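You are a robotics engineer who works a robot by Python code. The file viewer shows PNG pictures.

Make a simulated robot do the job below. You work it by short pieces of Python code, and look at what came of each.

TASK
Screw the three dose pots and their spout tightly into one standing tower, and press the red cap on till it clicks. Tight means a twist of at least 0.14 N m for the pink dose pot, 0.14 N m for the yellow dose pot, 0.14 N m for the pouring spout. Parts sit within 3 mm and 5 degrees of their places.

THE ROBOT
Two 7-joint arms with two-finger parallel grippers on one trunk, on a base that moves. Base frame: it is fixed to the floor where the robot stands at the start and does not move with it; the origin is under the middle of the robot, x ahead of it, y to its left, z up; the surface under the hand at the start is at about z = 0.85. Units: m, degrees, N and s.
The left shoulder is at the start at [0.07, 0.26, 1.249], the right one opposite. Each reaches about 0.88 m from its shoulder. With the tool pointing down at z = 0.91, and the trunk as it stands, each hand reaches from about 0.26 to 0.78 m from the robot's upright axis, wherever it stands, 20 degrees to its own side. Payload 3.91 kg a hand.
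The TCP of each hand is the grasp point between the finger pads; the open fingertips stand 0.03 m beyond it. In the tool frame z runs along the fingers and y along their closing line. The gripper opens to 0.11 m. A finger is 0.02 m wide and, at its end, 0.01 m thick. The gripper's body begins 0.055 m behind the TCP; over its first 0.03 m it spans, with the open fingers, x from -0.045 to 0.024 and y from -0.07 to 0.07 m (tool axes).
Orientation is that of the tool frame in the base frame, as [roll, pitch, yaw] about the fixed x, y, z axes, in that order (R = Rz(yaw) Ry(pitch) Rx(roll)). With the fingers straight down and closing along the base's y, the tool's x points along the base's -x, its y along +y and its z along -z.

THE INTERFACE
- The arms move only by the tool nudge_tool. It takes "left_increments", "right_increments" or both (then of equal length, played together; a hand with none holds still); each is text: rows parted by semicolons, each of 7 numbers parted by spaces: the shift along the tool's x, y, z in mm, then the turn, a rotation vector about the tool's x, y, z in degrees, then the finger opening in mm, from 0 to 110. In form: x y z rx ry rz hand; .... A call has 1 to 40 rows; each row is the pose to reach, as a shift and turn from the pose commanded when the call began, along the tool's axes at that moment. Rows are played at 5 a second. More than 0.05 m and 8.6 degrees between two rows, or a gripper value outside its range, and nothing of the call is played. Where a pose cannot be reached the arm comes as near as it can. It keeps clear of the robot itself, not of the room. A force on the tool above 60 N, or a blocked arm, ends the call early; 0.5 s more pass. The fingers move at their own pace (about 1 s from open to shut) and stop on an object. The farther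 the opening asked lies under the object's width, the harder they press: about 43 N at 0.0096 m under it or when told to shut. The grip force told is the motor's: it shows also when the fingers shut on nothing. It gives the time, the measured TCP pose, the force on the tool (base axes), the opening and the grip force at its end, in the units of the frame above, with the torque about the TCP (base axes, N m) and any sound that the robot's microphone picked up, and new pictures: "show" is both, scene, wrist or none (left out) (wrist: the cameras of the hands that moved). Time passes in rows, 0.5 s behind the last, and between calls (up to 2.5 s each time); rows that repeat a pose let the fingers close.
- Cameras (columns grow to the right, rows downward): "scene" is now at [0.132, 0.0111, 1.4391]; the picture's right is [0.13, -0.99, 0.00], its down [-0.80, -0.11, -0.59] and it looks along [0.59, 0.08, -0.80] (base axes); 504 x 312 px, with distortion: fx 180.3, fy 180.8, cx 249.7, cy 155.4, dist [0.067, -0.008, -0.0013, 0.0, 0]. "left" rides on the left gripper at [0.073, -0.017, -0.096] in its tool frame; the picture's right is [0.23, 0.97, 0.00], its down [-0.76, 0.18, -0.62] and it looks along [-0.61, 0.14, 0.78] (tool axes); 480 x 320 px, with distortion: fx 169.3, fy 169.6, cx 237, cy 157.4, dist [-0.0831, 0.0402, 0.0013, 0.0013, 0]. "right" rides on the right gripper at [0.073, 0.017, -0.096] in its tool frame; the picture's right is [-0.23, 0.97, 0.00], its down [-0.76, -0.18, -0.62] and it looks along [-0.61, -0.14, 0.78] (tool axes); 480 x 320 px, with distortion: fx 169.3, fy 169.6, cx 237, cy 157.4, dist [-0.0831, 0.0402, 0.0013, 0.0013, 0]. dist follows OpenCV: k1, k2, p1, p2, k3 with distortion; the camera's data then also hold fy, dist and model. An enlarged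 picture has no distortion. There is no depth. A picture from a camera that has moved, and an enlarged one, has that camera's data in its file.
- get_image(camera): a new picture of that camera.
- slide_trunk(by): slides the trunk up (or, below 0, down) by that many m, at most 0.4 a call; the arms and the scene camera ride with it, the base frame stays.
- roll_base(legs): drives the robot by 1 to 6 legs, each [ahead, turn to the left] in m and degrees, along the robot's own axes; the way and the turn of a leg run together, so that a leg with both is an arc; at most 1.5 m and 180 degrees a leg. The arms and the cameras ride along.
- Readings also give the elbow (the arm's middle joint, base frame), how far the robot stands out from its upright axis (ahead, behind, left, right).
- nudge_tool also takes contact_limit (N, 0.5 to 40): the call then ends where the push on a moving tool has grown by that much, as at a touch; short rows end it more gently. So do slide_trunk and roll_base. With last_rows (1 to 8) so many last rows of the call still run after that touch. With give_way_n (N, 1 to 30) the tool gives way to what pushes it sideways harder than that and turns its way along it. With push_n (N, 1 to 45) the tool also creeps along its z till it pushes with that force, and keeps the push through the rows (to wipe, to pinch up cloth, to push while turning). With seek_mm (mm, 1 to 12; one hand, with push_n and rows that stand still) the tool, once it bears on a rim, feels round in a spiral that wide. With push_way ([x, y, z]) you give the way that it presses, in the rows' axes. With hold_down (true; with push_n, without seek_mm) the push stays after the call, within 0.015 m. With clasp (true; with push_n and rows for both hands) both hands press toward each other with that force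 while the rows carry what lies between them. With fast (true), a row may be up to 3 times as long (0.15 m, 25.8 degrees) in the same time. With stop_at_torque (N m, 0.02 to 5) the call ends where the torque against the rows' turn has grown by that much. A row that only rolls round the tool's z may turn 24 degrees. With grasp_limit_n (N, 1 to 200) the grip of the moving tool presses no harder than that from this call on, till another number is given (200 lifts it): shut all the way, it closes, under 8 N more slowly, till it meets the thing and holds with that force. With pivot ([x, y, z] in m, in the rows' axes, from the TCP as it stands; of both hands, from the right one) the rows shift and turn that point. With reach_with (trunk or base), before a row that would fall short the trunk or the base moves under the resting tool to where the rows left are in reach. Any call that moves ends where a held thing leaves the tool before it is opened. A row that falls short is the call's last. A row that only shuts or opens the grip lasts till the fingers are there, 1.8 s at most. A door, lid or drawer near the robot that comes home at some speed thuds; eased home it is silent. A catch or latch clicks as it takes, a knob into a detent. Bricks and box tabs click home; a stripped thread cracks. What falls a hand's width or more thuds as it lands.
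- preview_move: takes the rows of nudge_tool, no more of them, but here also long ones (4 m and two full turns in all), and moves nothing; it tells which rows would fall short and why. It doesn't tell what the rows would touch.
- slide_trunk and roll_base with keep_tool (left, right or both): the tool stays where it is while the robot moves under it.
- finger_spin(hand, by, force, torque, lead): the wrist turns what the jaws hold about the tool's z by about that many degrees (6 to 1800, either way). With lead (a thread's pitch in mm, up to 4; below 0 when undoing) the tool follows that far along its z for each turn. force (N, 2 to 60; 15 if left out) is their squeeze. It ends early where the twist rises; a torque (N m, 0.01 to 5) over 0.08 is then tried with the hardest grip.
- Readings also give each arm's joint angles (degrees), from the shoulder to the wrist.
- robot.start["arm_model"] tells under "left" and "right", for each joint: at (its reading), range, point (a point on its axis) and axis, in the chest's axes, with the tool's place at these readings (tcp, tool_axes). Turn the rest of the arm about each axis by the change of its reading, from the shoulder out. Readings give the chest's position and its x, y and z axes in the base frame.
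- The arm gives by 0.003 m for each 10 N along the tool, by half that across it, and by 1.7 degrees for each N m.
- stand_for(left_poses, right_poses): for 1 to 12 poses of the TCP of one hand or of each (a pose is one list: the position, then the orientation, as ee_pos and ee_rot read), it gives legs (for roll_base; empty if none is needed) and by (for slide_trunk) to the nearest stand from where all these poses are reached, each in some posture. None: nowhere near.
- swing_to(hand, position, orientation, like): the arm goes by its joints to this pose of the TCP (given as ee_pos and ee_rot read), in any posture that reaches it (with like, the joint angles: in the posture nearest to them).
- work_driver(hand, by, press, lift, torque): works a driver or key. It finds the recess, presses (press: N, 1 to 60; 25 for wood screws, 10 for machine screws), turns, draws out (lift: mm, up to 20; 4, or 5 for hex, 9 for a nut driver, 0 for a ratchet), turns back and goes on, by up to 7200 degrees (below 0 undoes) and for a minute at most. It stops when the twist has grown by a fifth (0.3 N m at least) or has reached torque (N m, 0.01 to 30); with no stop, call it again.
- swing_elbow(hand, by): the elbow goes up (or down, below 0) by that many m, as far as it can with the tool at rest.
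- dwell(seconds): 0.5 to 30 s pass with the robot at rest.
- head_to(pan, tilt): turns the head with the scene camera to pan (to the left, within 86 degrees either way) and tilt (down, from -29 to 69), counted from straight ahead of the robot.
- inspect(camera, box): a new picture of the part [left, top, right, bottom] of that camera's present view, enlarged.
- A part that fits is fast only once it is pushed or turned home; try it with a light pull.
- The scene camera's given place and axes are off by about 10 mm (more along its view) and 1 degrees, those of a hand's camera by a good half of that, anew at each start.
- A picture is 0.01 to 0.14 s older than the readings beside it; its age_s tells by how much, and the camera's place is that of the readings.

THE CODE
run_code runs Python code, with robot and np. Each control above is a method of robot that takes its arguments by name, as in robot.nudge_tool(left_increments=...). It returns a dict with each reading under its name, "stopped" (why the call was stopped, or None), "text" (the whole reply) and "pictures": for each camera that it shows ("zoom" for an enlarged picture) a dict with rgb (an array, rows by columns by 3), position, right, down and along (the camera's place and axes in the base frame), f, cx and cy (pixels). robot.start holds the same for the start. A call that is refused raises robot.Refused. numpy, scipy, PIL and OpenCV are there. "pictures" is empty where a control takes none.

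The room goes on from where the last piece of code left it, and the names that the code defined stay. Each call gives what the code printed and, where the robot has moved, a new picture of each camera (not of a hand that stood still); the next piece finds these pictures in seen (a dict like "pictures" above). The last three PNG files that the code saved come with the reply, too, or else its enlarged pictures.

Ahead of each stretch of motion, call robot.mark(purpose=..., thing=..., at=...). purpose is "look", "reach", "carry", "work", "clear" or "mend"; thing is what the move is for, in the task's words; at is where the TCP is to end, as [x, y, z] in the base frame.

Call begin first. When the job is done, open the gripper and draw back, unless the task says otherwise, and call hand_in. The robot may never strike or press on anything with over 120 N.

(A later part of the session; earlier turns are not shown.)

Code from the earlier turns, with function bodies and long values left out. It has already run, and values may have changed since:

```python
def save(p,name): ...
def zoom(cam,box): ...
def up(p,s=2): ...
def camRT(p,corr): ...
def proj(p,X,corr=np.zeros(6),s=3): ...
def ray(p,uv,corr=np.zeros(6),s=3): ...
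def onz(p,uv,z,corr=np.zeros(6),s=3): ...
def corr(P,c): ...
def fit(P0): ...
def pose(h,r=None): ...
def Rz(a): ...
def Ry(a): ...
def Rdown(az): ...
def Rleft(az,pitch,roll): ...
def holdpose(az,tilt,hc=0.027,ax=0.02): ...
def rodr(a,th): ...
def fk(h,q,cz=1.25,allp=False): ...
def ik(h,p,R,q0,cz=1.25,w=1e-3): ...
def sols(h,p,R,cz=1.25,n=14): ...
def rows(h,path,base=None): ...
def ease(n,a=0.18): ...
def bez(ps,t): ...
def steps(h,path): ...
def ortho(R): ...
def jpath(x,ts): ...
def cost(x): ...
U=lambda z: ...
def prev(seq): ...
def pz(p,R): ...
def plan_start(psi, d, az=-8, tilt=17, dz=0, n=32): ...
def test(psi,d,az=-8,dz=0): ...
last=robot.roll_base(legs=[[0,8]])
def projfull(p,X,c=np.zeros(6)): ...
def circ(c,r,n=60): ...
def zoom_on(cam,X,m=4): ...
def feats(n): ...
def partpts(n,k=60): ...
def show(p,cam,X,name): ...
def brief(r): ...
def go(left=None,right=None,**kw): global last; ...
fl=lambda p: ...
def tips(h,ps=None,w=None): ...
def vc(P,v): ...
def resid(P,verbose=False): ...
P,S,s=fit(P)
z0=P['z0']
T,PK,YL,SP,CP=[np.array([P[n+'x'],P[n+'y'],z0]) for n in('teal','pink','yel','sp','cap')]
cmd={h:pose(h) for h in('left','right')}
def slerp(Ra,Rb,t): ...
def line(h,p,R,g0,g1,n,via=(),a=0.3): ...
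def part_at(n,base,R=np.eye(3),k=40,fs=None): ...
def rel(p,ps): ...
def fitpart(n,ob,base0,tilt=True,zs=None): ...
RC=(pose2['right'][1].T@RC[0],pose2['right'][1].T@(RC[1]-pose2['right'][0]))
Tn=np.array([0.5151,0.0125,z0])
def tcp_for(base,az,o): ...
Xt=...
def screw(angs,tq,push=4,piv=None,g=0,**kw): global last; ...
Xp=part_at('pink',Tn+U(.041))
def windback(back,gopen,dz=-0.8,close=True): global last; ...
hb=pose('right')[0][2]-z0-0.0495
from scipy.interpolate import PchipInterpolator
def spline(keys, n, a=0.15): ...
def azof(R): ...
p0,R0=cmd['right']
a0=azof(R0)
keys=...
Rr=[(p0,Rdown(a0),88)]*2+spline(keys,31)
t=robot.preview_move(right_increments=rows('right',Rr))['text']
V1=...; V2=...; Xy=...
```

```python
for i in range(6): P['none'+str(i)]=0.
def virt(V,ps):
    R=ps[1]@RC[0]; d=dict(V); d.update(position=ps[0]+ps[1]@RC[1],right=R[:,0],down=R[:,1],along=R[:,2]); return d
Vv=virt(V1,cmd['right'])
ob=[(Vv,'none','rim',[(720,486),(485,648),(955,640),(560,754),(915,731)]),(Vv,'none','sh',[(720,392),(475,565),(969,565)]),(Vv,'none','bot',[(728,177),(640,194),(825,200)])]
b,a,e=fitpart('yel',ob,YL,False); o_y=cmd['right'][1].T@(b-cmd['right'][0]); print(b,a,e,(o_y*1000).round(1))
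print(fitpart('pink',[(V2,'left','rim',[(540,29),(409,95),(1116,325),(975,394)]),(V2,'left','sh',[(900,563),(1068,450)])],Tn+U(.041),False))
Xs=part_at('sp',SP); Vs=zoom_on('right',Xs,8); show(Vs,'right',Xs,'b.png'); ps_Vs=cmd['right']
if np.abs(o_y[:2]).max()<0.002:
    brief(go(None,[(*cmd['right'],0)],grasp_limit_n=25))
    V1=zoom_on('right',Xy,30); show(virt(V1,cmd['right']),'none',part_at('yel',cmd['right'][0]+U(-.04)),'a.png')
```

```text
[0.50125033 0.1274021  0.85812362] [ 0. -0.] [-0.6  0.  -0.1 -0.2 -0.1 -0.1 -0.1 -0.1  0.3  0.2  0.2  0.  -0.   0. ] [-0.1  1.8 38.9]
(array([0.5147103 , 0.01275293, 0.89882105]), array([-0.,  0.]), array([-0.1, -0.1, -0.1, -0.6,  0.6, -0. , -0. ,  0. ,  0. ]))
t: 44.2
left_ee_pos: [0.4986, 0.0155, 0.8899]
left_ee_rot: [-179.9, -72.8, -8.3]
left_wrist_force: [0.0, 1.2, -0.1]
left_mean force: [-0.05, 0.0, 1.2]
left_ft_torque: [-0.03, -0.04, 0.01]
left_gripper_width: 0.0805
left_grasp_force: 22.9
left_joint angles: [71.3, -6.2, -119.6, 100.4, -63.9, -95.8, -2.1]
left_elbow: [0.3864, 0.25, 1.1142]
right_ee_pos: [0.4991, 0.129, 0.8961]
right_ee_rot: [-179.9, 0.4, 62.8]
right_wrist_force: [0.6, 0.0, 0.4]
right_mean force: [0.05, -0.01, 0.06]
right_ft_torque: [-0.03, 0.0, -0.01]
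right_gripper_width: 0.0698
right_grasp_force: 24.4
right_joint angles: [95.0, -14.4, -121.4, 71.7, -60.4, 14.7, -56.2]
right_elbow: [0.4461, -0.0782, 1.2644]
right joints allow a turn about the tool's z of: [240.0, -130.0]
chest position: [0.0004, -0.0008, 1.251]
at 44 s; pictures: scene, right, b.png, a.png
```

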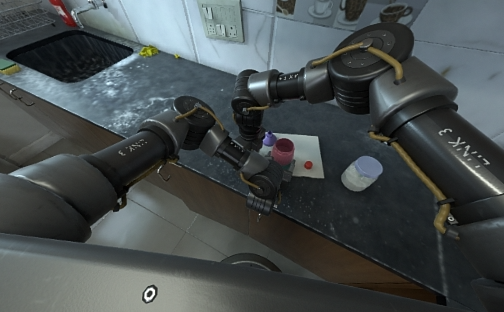

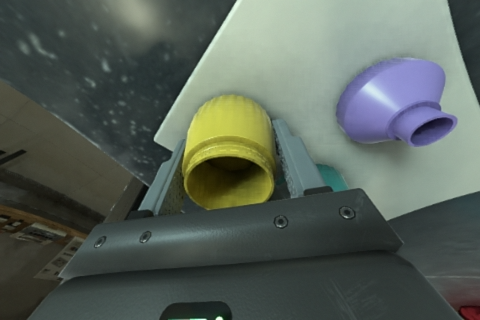

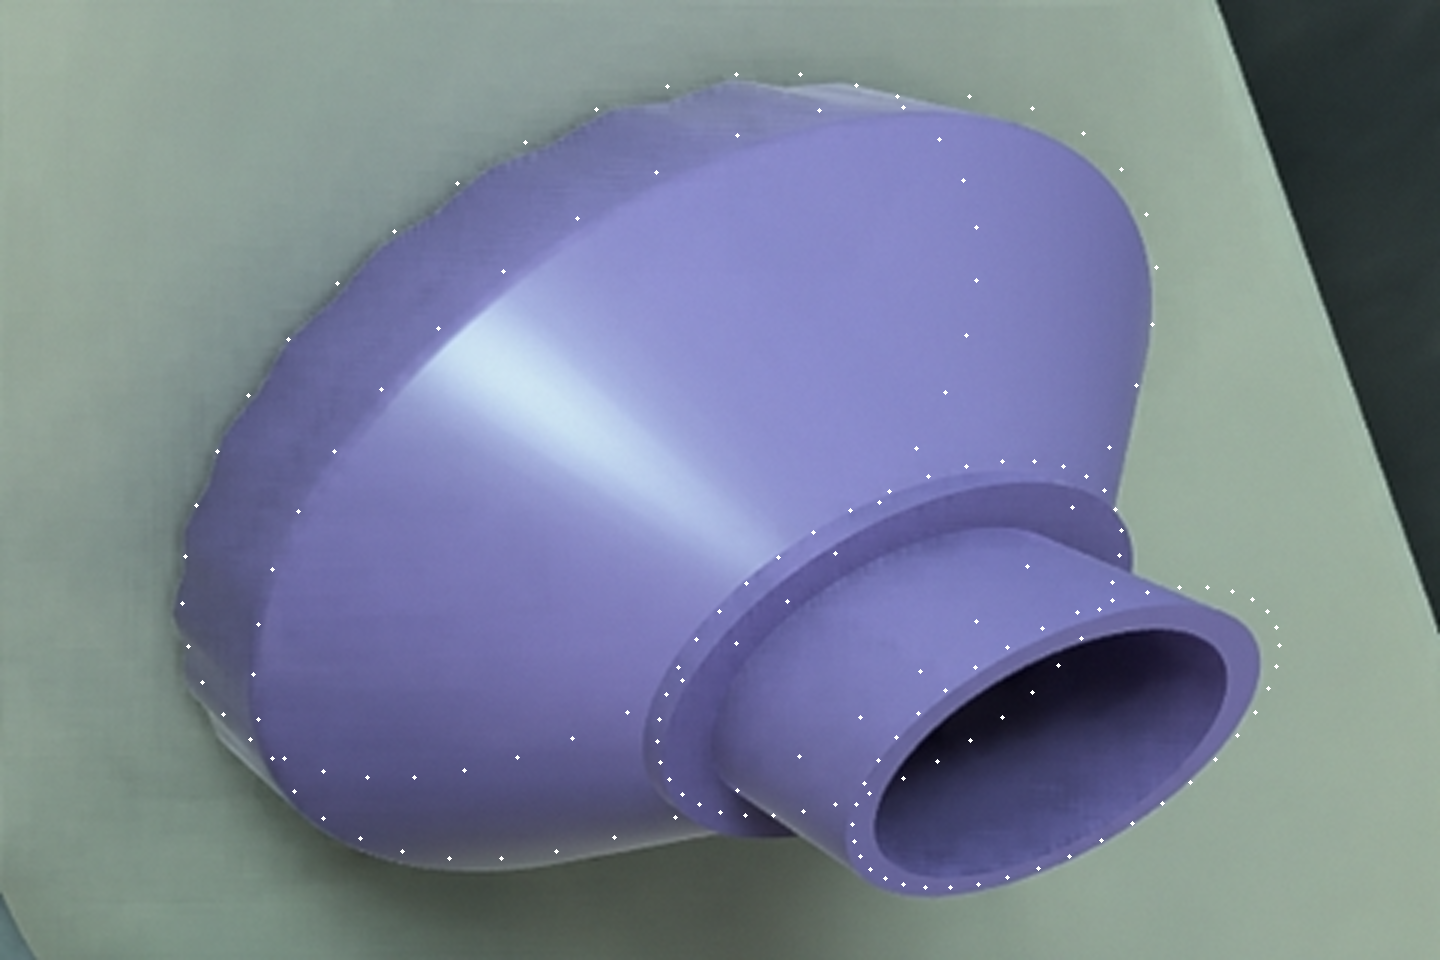

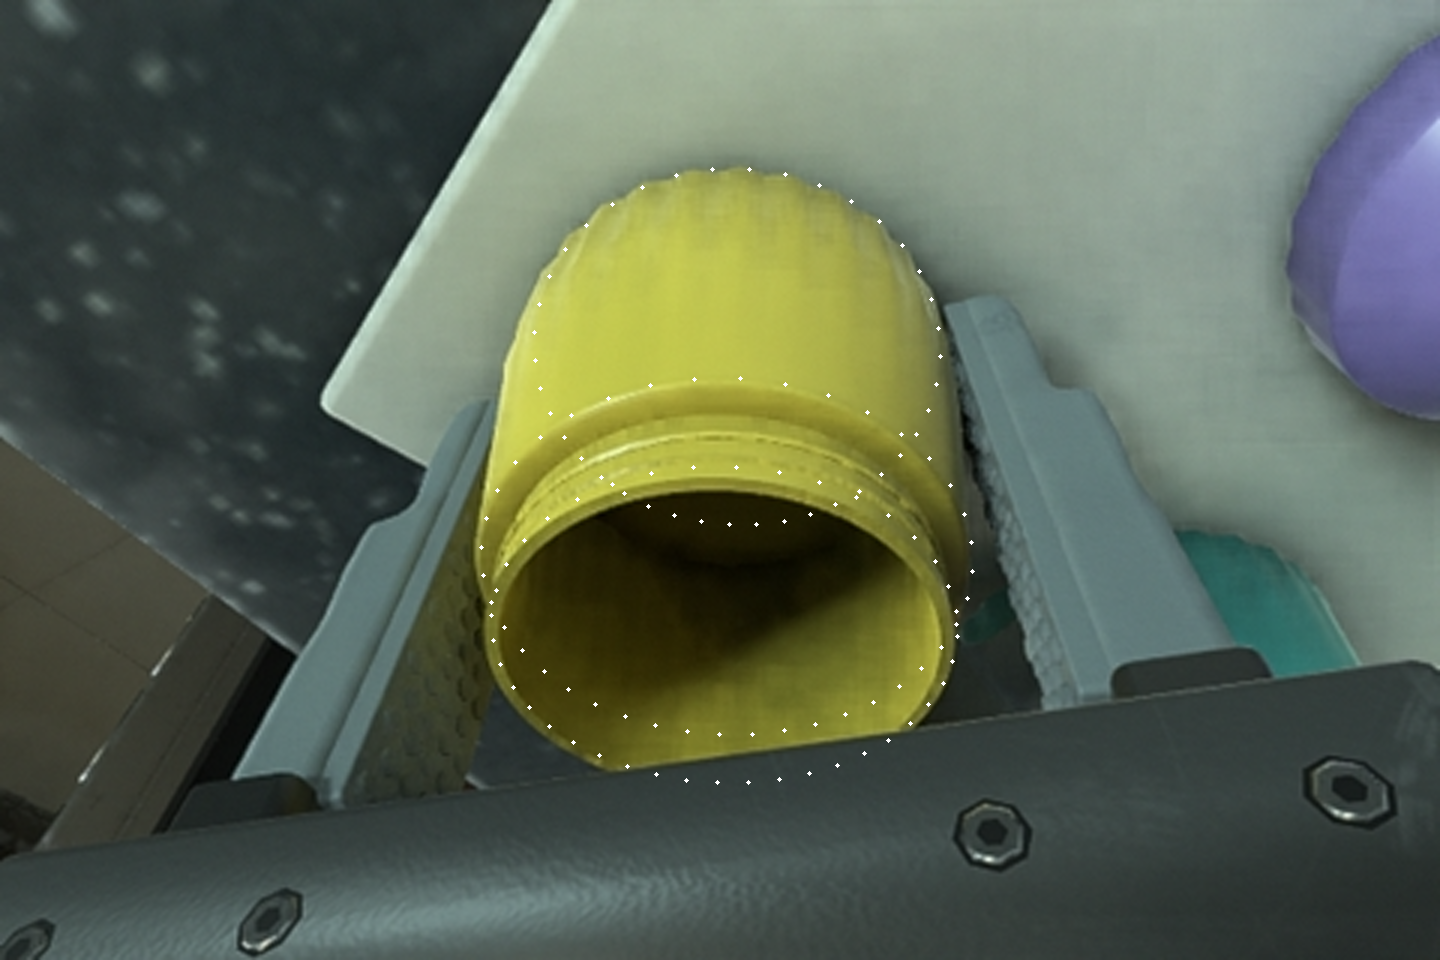

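```python
p0,R0=cmd['right']; hy=0.0397
keys=[(0,p0,62,0),(6,p0+[0.008,-0.008,.075],86,0),(10,np.r_[0.517,0.085,z0+hy+.124],112,0),(15,Tn+[0.001,0.012,hy+.126],145,0),(18,Tn+U(hy+.1115),158,0)]
Rr=spline(keys,20,0.18)
for p,_,_ in Rr: print((np.linalg.norm((p-Tn)[:2])*1000).round(),((p[2]-z0-hy)*1000).round(),end=' | ')
fut=[(Tn+U(hy+.095),Rdown(a),0) for a in range(158,-165,-20)]
print(steps('right',Rr)); t=robot.preview_move(right_increments=rows('right',Rr+fut))['text']; print(t)
if t.startswith('every') and steps('right',Rr)[1]<8.6:
    robot.mark(purpose="carry",thing="yellow dose pot",at=fl(Tn+U(hy+.099)))
    brief(go(None,Rr))
    Xy=part_at('yel',Tn+U(.1115)); Xp=part_at('pink',Tn+U(.0415))
    X=np.vstack([Xy,Xp])
    V1=zoom_on('right',Xy,20); V2=zoom('left',[160,0,350,160]); V3=zoom_on('scene',X,8)
    show(virt(V1,cmd['right']),'none',X,'a.png'); show(V2,'left',X,'b.png'); show(V3,'scene',X,'c.png')
```

```text
117.0 2.0 | 117.0 8.0 | 116.0 18.0 | 115.0 31.0 | 113.0 45.0 | 111.0 58.0 | 109.0 72.0 | 104.0 87.0 | 95.0 104.0 | 83.0 118.0 | 72.0 124.0 | 58.0 125.0 | 43.0 125.0 | 28.0 126.0 | 16.0 126.0 | 9.0 125.0 | 4.0 121.0 | 1.0 116.0 | 0.0 113.0 | 0.0 112.0 | [0.0198 7.7368]
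every row is in reach
t: 48.5
left_ee_pos: [0.4986, 0.0155, 0.8899]
left_ee_rot: [179.8, -72.8, -8.2]
left_wrist_force: [0.1, -0.8, 1.6]
left_ft_torque: [-0.03, -0.04, -0.02]
left_gripper_width: 0.0805
left_grasp_force: 23.1
left_joint angles: [71.3, -6.0, -119.1, 100.6, -64.1, -96.0, -2.5]
left_elbow: [0.3852, 0.2502, 1.1159]
right_ee_pos: [0.5159, 0.0128, 1.008]
right_ee_rot: [-179.6, -0.3, 158.4]
right_wrist_force: [0.6, -0.9, -0.1]
right_ft_torque: [-0.03, -0.02, 0.0]
right_gripper_width: 0.0698
right_grasp_force: 25.0
right_joint angles: [116.8, 0.8, -129.6, 97.9, -48.2, 22.0, -144.8]
right_elbow: [0.4499, -0.1835, 1.4028]
right joints allow a turn about the tool's z of: [320.0, -30.0]
chest position: [-0.0005, -0.0005, 1.2487]
at 49 s; pictures: scene, right, a.png, b.png, c.png
```

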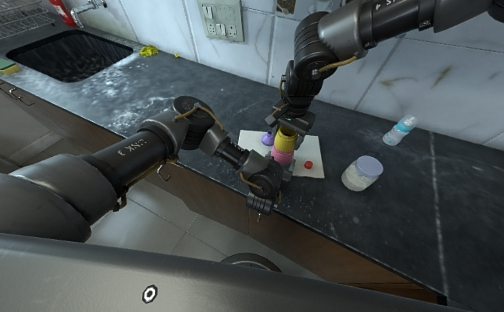

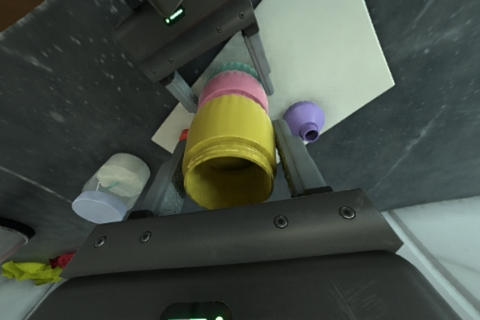

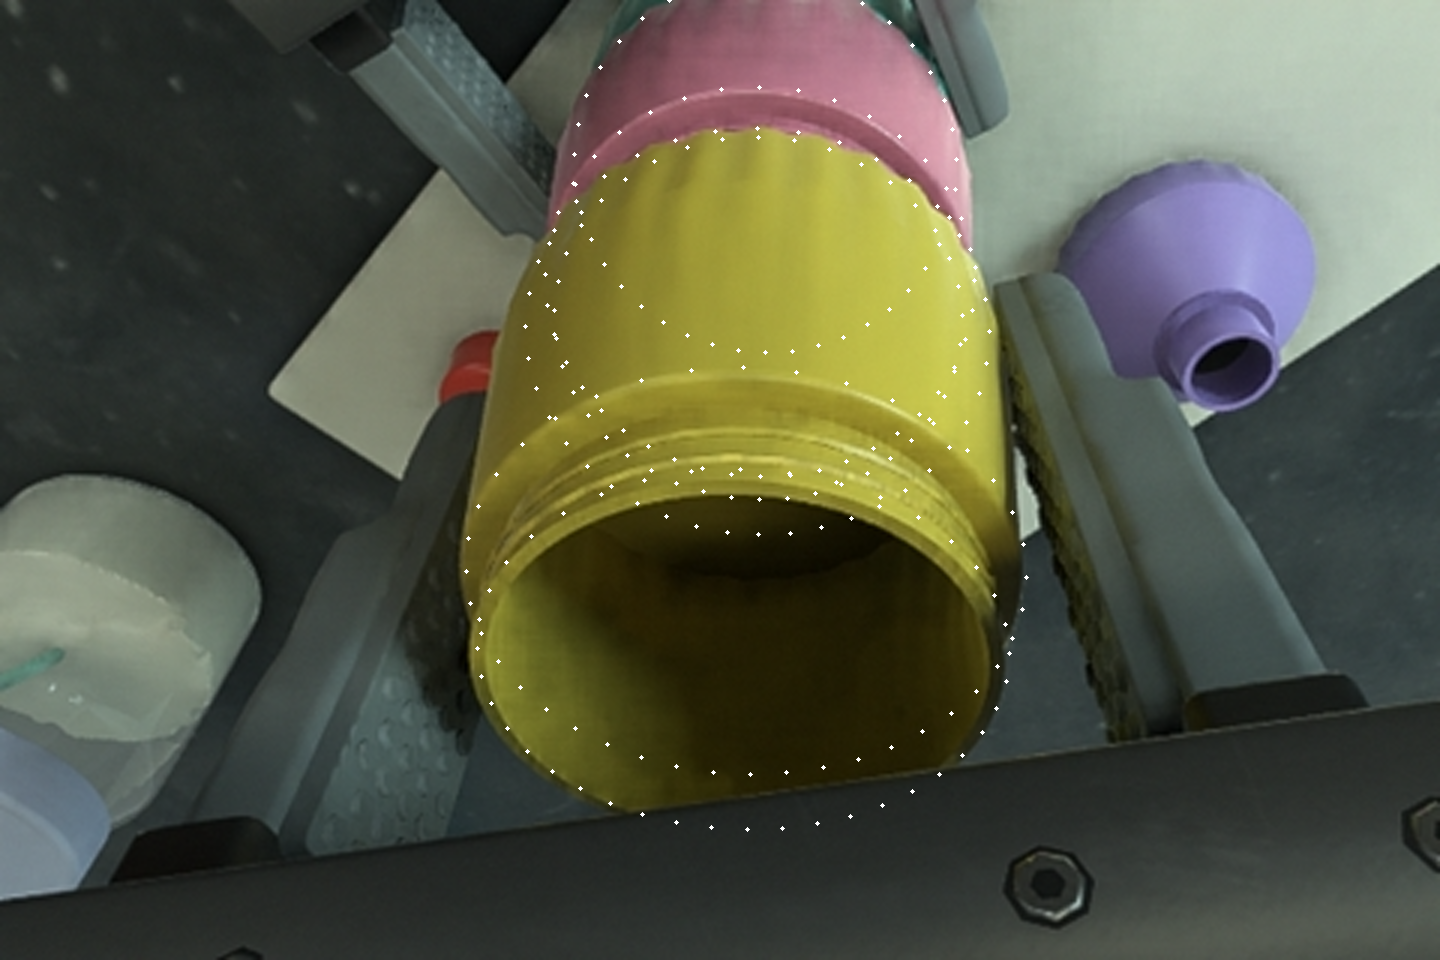

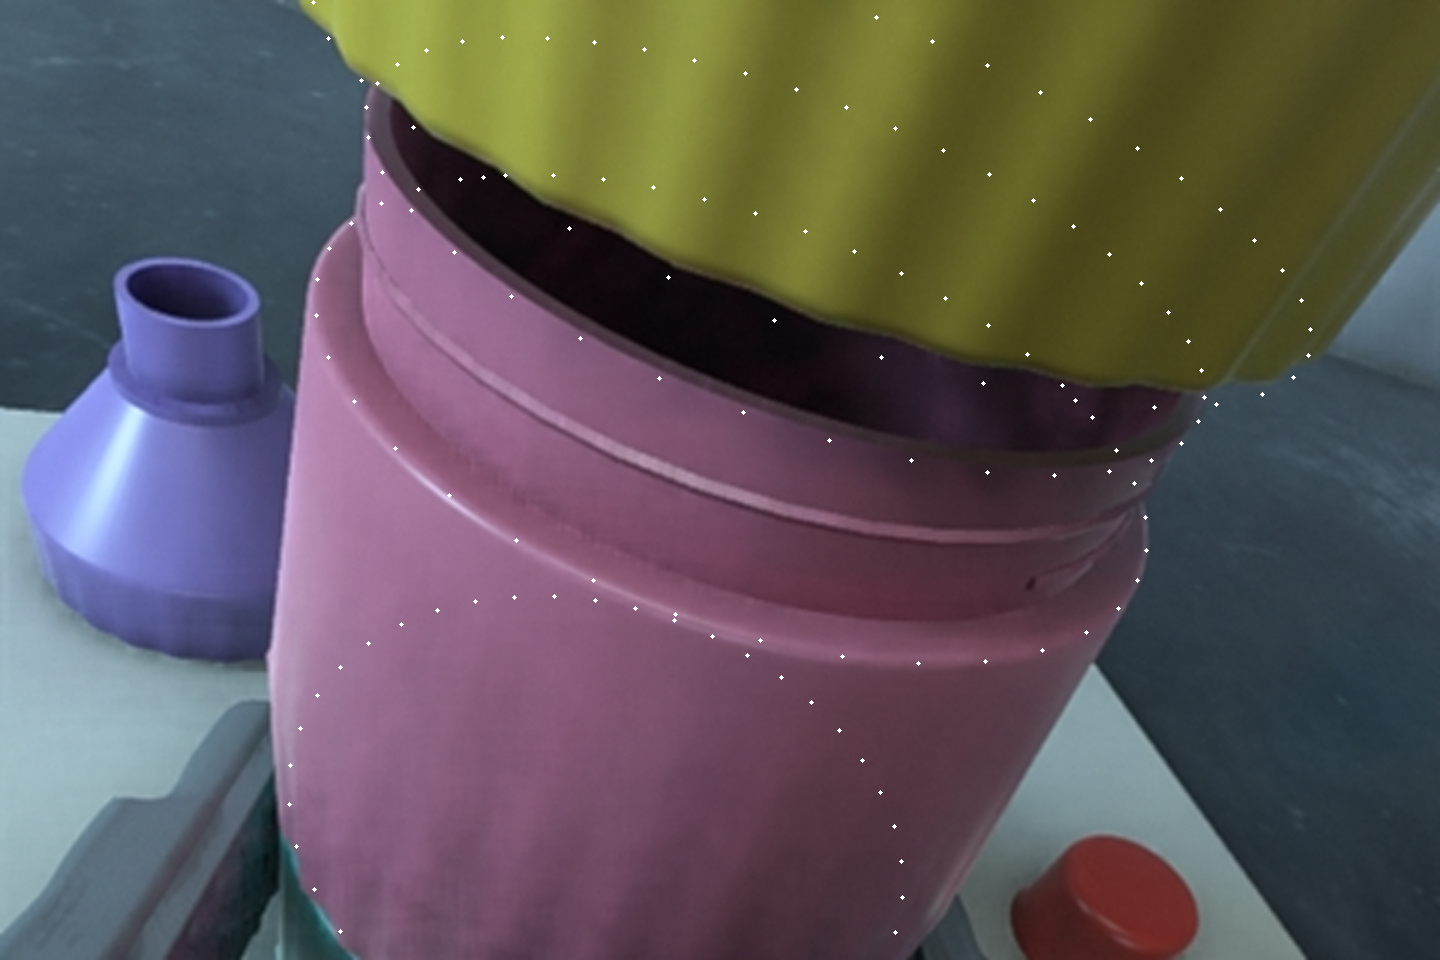

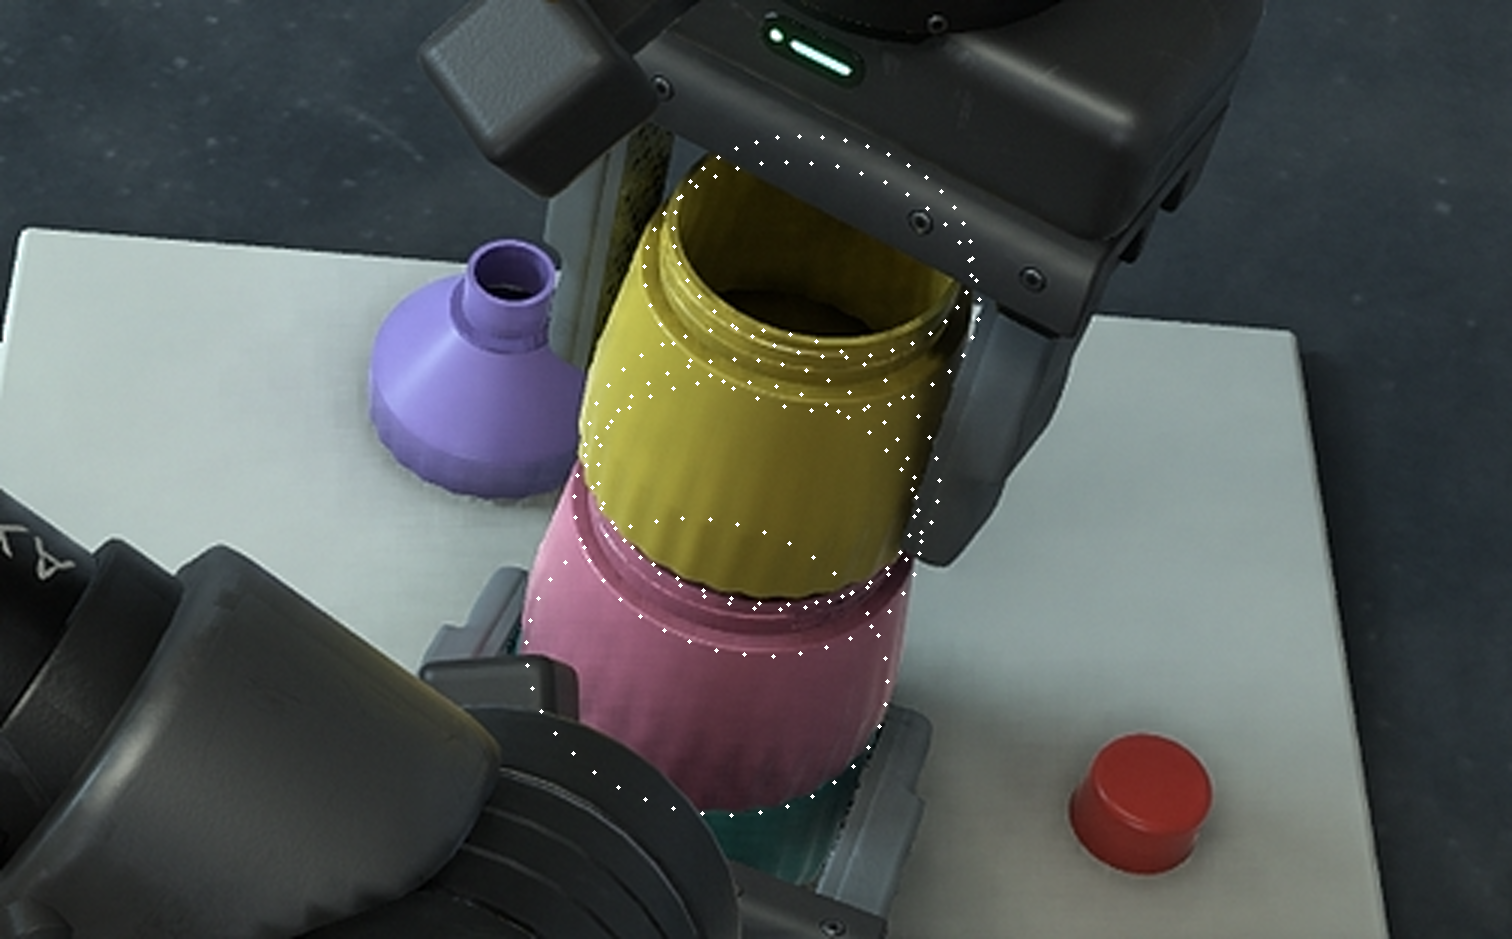

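```python
p0,R0=cmd['right']
brief(go(None,[(p0+[-0.0005,-0.0006,-d/1000],R0,0) for d in(3,6,8,9.5,11,12,13,14,15,16,17)],contact_limit=3))
hb=pose('right')[0][2]-z0-hy; print('base h',hb)
X=np.vstack([part_at('yel',Tn+U(hb)),Xp])
V2=zoom('left',[160,0,350,160]); V3=zoom_on('scene',X,8); show(V2,'left',X,'b.png'); show(V3,'scene',X,'c.png')
```

```text
t: 50.5
left_ee_pos: [0.4985, 0.0153, 0.8901]
left_ee_rot: [179.7, -72.7, -8.1]
left_wrist_force: [-0.1, 0.3, -0.3]
left_ft_torque: [-0.02, -0.01, 0.0]
left_gripper_width: 0.0805
left_grasp_force: 23.7
left_joint angles: [71.2, -6.0, -118.9, 100.7, -64.1, -96.0, -2.6]
left_elbow: [0.3866, 0.2522, 1.1142]
right_ee_pos: [0.5157, 0.013, 0.9953]
right_ee_rot: [-179.7, -0.2, 158.9]
right_wrist_force: [0.7, 0.2, -0.8]
right_ft_torque: [0.06, 0.01, 0.01]
right_gripper_width: 0.0698
right_grasp_force: 24.7
right_joint angles: [115.6, 0.7, -130.1, 97.9, -47.7, 20.6, -145.1]
right_elbow: [0.4509, -0.1781, 1.3969]
right joints allow a turn about the tool's z of: [320.0, -30.0]
chest position: [-0.0004, -0.0005, 1.2487]
stopped in row 7 (right hand): the force on the tool changed by as much as was asked; the commanded pose now lies on the row's line, as far along as the tool got
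base h 0.09853985117505577
at 50 s; pictures: scene, right, b.png, c.png
```

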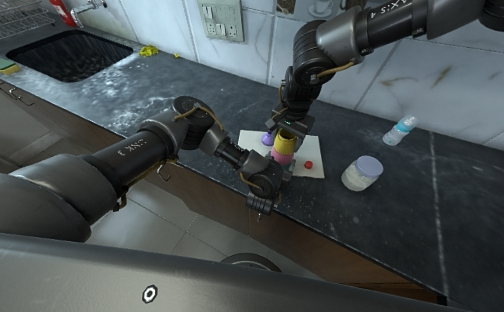

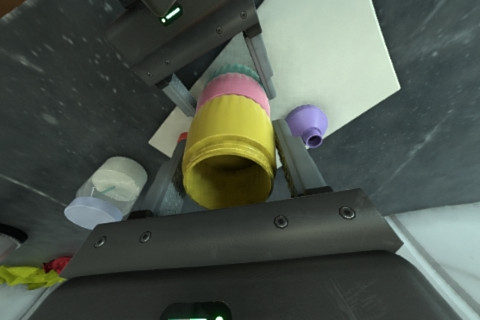

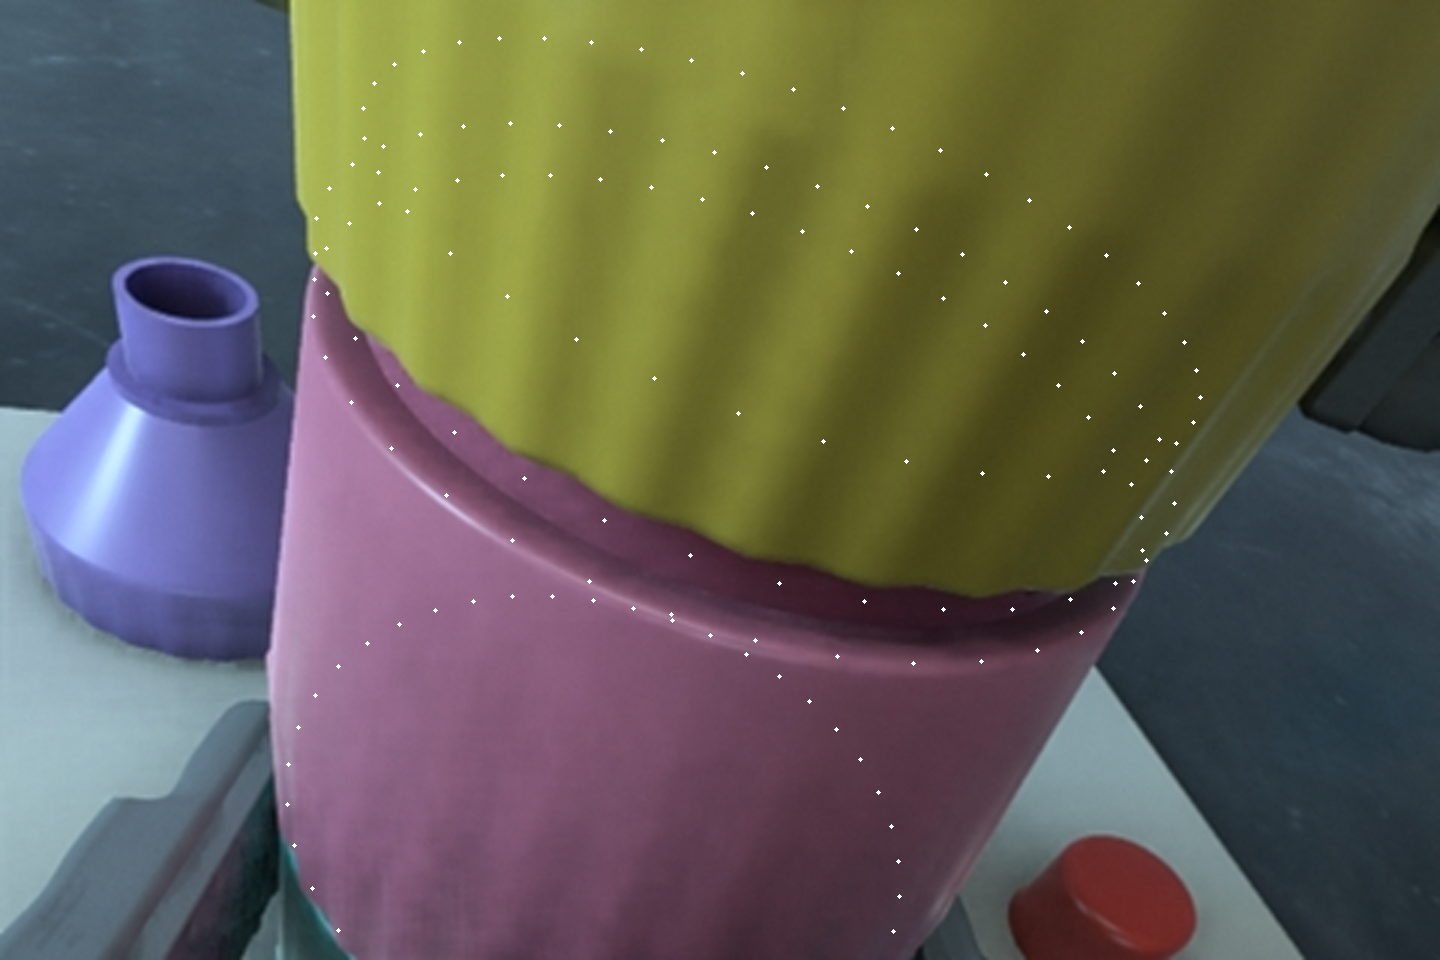

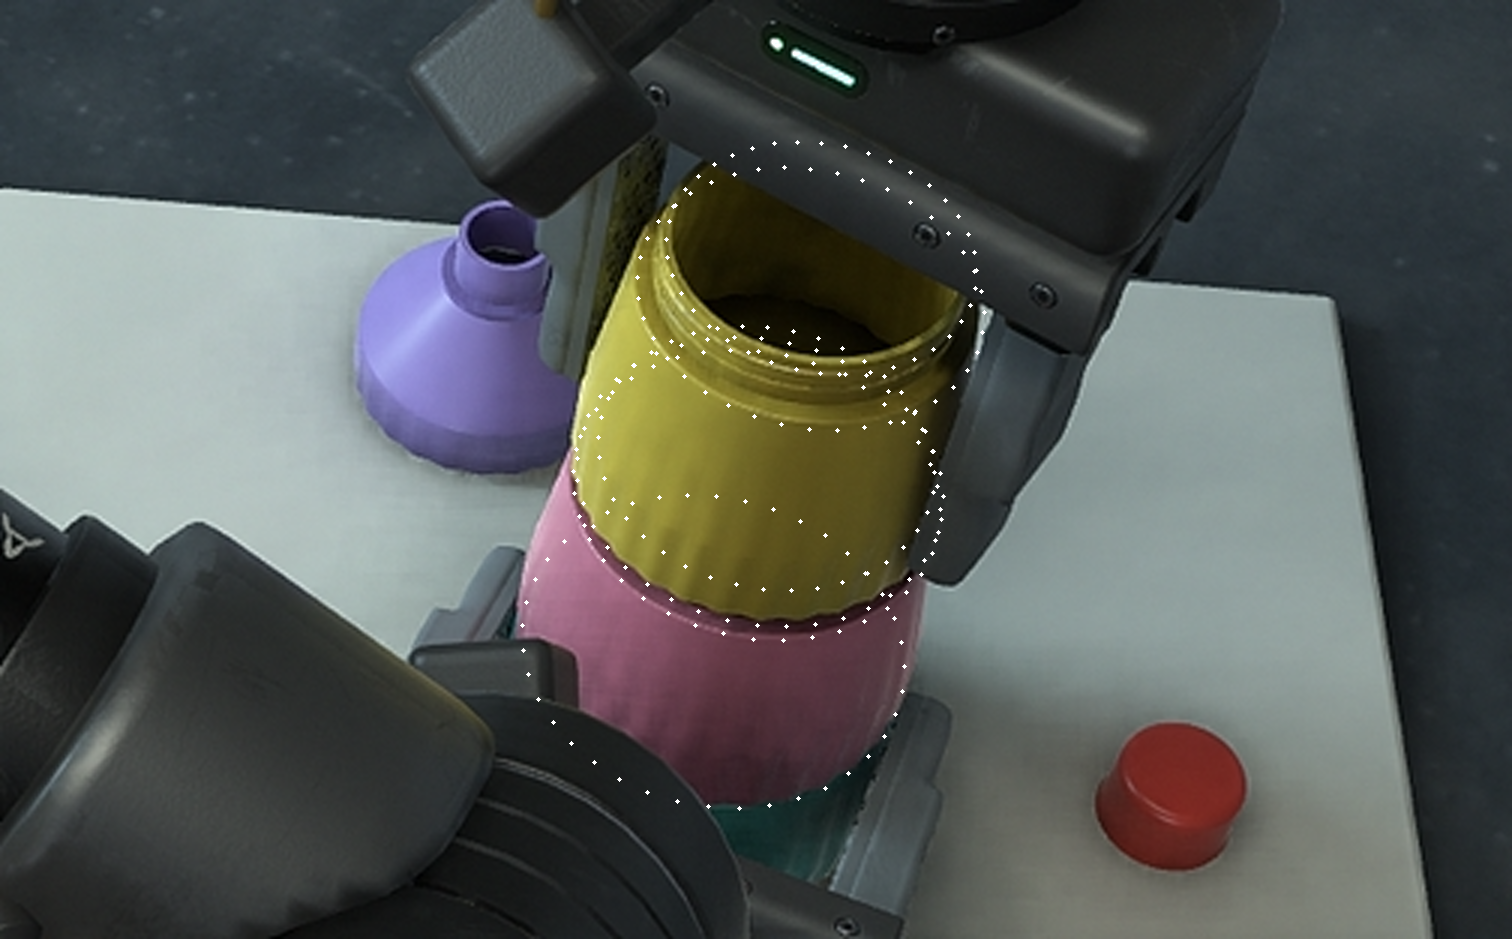

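```python
robot.mark(purpose="work",thing="yellow dose pot",at=fl(Tn+U(hy+.0945)))
angs=np.cumsum([5,10]+[15]*19+[10,5]); print(angs[-1])
screw(angs,0.2); print('base h',pose('right')[0][2]-z0-hy)
Va=zoom('left',[160,0,350,160]); show(Va,'left',None,'a.png')
if not last['stopped'] and pose('right')[0][2]-z0-hy<hb-0.001:
    windback(195,78,dz=-0.3)
    if not last['stopped']: screw(np.cumsum([3]+[5.1]*39),0.2)
print('base h',pose('right')[0][2]-z0-hy)
V2=zoom('left',[160,0,350,215]); show(V2,'left',None,'b.png')
```

```text
315
t: 55.5
left_ee_pos: [0.4957, 0.0153, 0.8901]
left_ee_rot: [-179.8, -72.9, -8.5]
left_wrist_force: [-1.9, -0.5, 0.3]
left_ft_torque: [0.07, -0.04, -0.03]
left_gripper_width: 0.0804
left_grasp_force: 22.8
left_joint angles: [71.2, -6.0, -119.0, 100.6, -64.1, -96.0, -2.6]
left_elbow: [0.3877, 0.2489, 1.114]
right_ee_pos: [0.5154, 0.0128, 0.9917]
right_ee_rot: [-179.7, -0.1, -156.3]
right_wrist_force: [1.1, 1.4, 3.9]
right_ft_torque: [-0.01, -0.02, 0.03]
right_gripper_width: 0.0698
right_grasp_force: 24.6
right_joint angles: [95.0, 8.3, -95.9, 92.0, -84.9, 4.8, 158.1]
right_elbow: [0.4811, -0.2184, 1.2768]
right joints allow a turn about the tool's z of: [10.0, -350.0]
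chest position: [-0.0005, -0.0005, 1.2487]
base h 0.09493985117505584
every row is in reach
t: 59.8
left_ee_pos: [0.4961, 0.0154, 0.8901]
left_ee_rot: [-180.0, -72.7, -8.3]
left_wrist_force: [-0.7, -1.1, 0.1]
left_mean force: [-0.3, -0.26, -0.11]
left_ft_torque: [0.0, 0.01, -0.04]
left_gripper_width: 0.0804
left_grasp_force: 22.6
left_joint angles: [71.3, -6.0, -118.9, 100.7, -64.1, -95.9, -2.6]
left_elbow: [0.3877, 0.2489, 1.114]
right_ee_pos: [0.5154, 0.0108, 0.9908]
right_ee_rot: [179.9, 0.2, 38.6]
right_wrist_force: [0.0, -0.1, 1.1]
right_mean force: [-0.02, 0.23, 0.2]
right_ft_torque: [0.02, 0.02, -0.03]
right_gripper_width: 0.069
right_grasp_force: 24.8
right_joint angles: [113.6, 1.6, -127.6, 97.4, -51.0, 19.2, -26.1]
right_elbow: [0.4561, -0.1842, 1.3806]
right joints allow a turn about the tool's z of: [210.0, -150.0]
chest position: [-0.0005, -0.0004, 1.2484]
t: 65.6
left_ee_pos: [0.4977, 0.0151, 0.8886]
left_ee_rot: [-180.0, -72.8, -8.2]
left_wrist_force: [-0.7, -1.6, 0.0]
left_ft_torque: [0.05, 0.02, 0.22]
left_gripper_width: 0.0804
left_grasp_force: 22.9
left_joint angles: [71.3, -6.1, -119.0, 100.6, -64.1, -95.9, -2.5]
left_elbow: [0.3877, 0.2489, 1.114]
right_ee_pos: [0.5144, 0.013, 0.9889]
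right_ee_rot: [179.9, -0.1, -87.7]
right_wrist_force: [0.0, 1.1, 1.6]
right_ft_torque: [-0.05, -0.05, -0.21]
right_gripper_width: 0.069
right_grasp_force: 24.8
right_joint angles: [102.0, 7.0, -108.1, 94.1, -72.8, 10.9, 92.4]
right_elbow: [0.4792, -0.2117, 1.3176]
right joints allow a turn about the tool's z of: [80.0, -280.0]
chest position: [-0.0006, -0.0006, 1.2484]
stopped in row 26 (right hand): the torque grew by the amount asked; the commanded pose is now the measured one
base h 0.09213985117505581
at 66 s; pictures: scene, right, a.png, b.png
```

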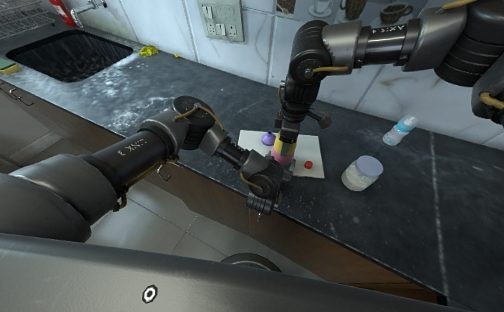

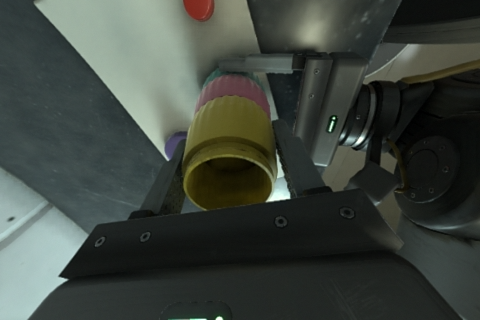

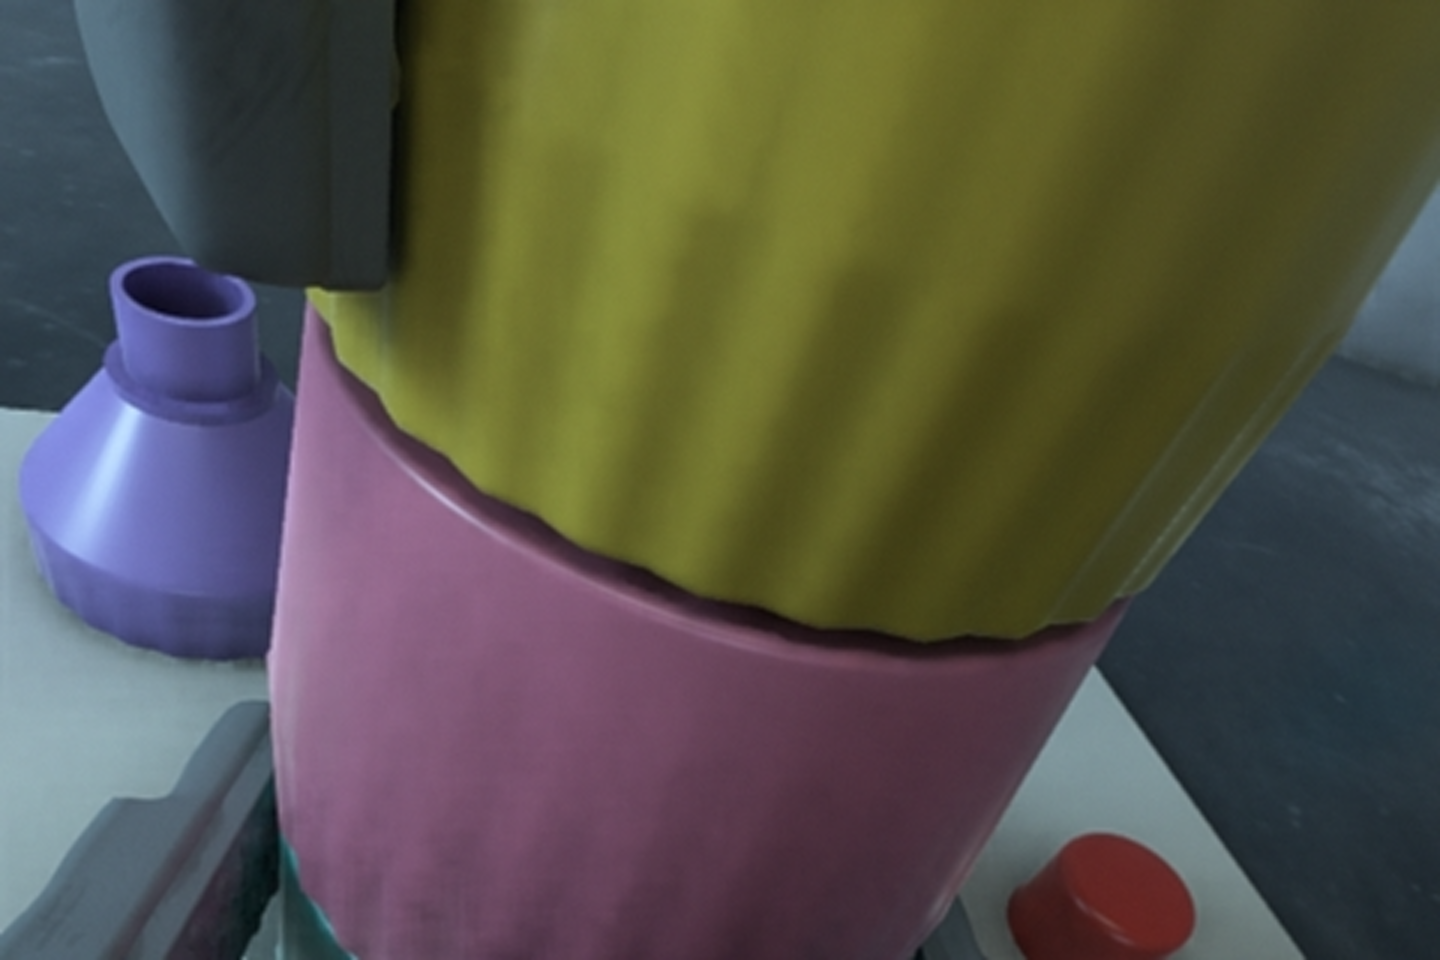

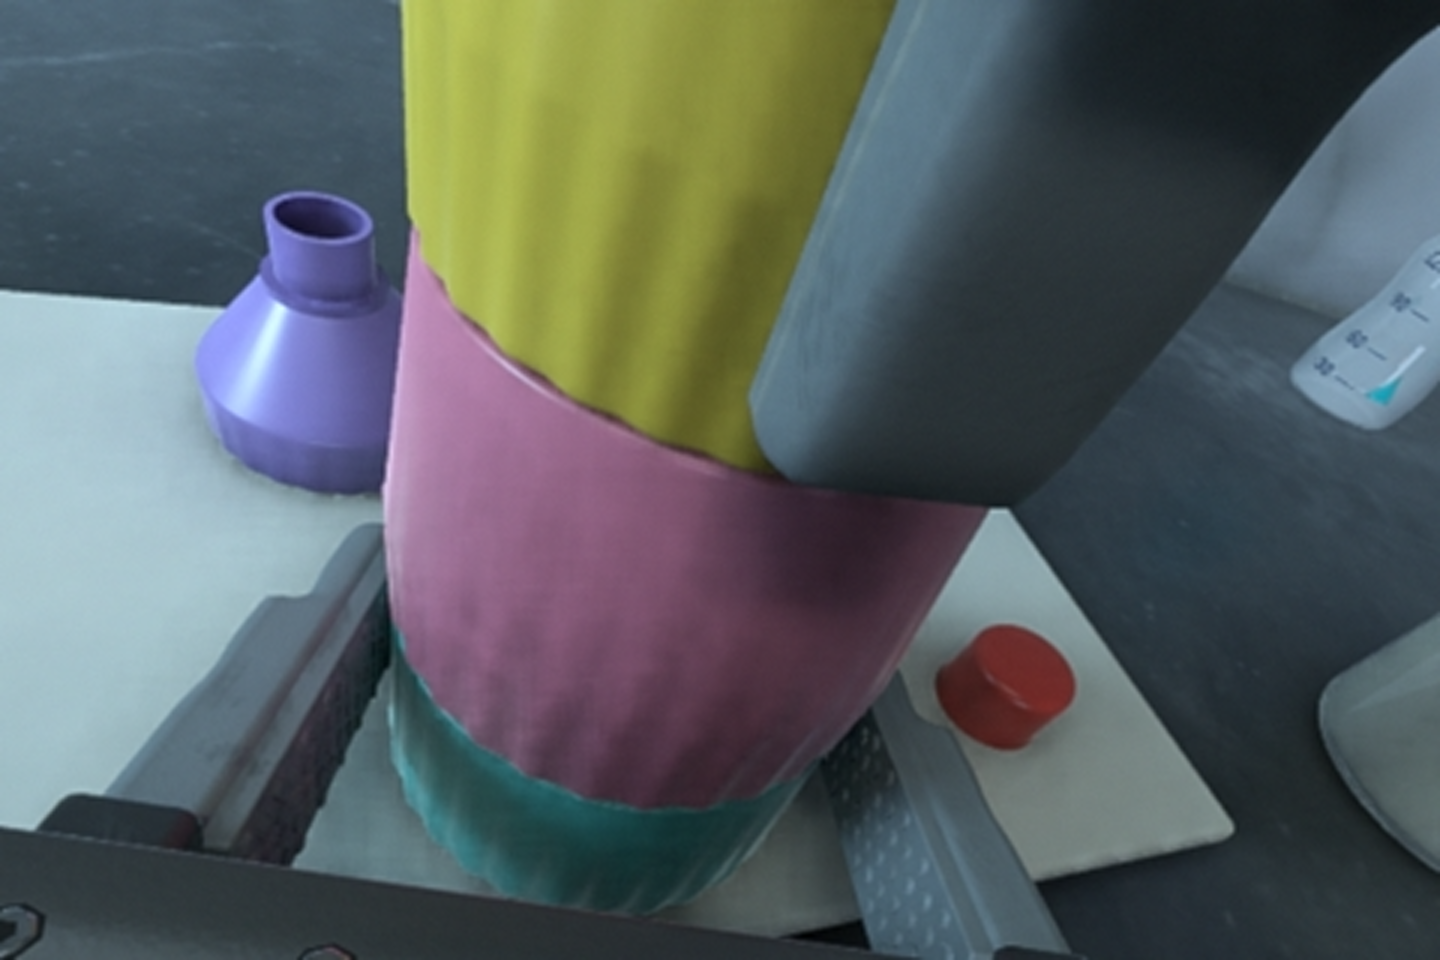

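```python
p0,R0=cmd['right']; a0=azof(R0); p0=np.r_[Tn[:2],p0[2]+0.0005]; cmd['right']=(p0,Rdown(a0))
SPn=SP+[-0.0002,-0.0003,0]; dv=SPn-Tn
keys=[(0,p0,a0,80),(5,Tn+U(.185),a0+33,80),(8,Tn+0.2*dv+U(.205),a0+58,80),(13,Tn+0.85*dv+U(.185),a0+100,80),(17,SPn+U(.125),33,80),(24,SPn+U(.034),35,76)]
Rr=[(p0,Rdown(a0),80)]*2+spline(keys,31)
for p,_,_ in Rr: print((np.linalg.norm((p-Tn)[:2])*1000).round(),((p[2]-z0-.03)*1000).round(),end=' | ')
print(steps('right',Rr)); t=robot.preview_move(right_increments=rows('right',Rr))['text']; print(t)
if t.startswith('every') and steps('right',Rr)[1]<8.6:
    robot.mark(purpose="reach",thing="pouring spout",at=fl(SPn+U(.034)))
    brief(go(None,Rr))
    Xs=part_at('sp',SPn)
    V1=zoom_on('right',Xs,25); show(virt(V1,cmd['right']),'none',Xs,'a.png')
    Xy=part_at('yel',Tn+U(.095)); V3=zoom_on('scene',np.vstack([Xy,Xp,Xs]),8); show(V3,'scene',np.vstack([Xy,Xp]),'c.png')
    V2=zoom_on('left',Xs,25); show(V2,'left',Xs,'b.png')
print(SPn)
```

```text
0.0 102.0 | 0.0 102.0 | 0.0 104.0 | 0.0 107.0 | 0.0 113.0 | 0.0 121.0 | 0.0 131.0 | 0.0 140.0 | 0.0 149.0 | 0.0 156.0 | 4.0 165.0 | 12.0 172.0 | 22.0 175.0 | 32.0 174.0 | 47.0 172.0 | 63.0 168.0 | 79.0 164.0 | 91.0 158.0 | 98.0 152.0 | 103.0 141.0 | 108.0 126.0 | 111.0 109.0 | 112.0 95.0 | 112.0 82.0 | 112.0 70.0 | 112.0 58.0 | 112.0 46.0 | 112.0 34.0 | 112.0 23.0 | 112.0 14.0 | 112.0 9.0 | 112.0 5.0 | 112.0 4.0 | [0.0166 8.2086]
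every row is in reach
t: 72.7
left_ee_pos: [0.4974, 0.0154, 0.8886]
left_ee_rot: [179.9, -72.7, -8.4]
left_wrist_force: [0.4, -0.2, -0.2]
left_ft_torque: [-0.07, -0.01, 0.02]
left_gripper_width: 0.0804
left_grasp_force: 22.5
left_joint angles: [71.7, -6.3, -119.6, 100.7, -64.0, -95.6, -1.9]
left_elbow: [0.3875, 0.2495, 1.116]
right_ee_pos: [0.6066, 0.077, 0.8899]
right_ee_rot: [179.8, 0.3, 35.3]
right_wrist_force: [0.0, -0.2, 0.5]
right_ft_torque: [-0.03, -0.02, 0.01]
right_gripper_width: 0.0771
right_grasp_force: 0.1
right_joint angles: [91.7, -12.8, -127.4, 48.8, -61.2, 25.2, -49.9]
right_elbow: [0.4521, -0.0895, 1.2366]
right joints allow a turn about the tool's z of: [250.0, -140.0]
chest position: [-0.0006, -0.0004, 1.2485]
[0.60724306 0.07661575 0.85706015]
at 73 s; pictures: scene, right, a.png, c.png, b.png
```

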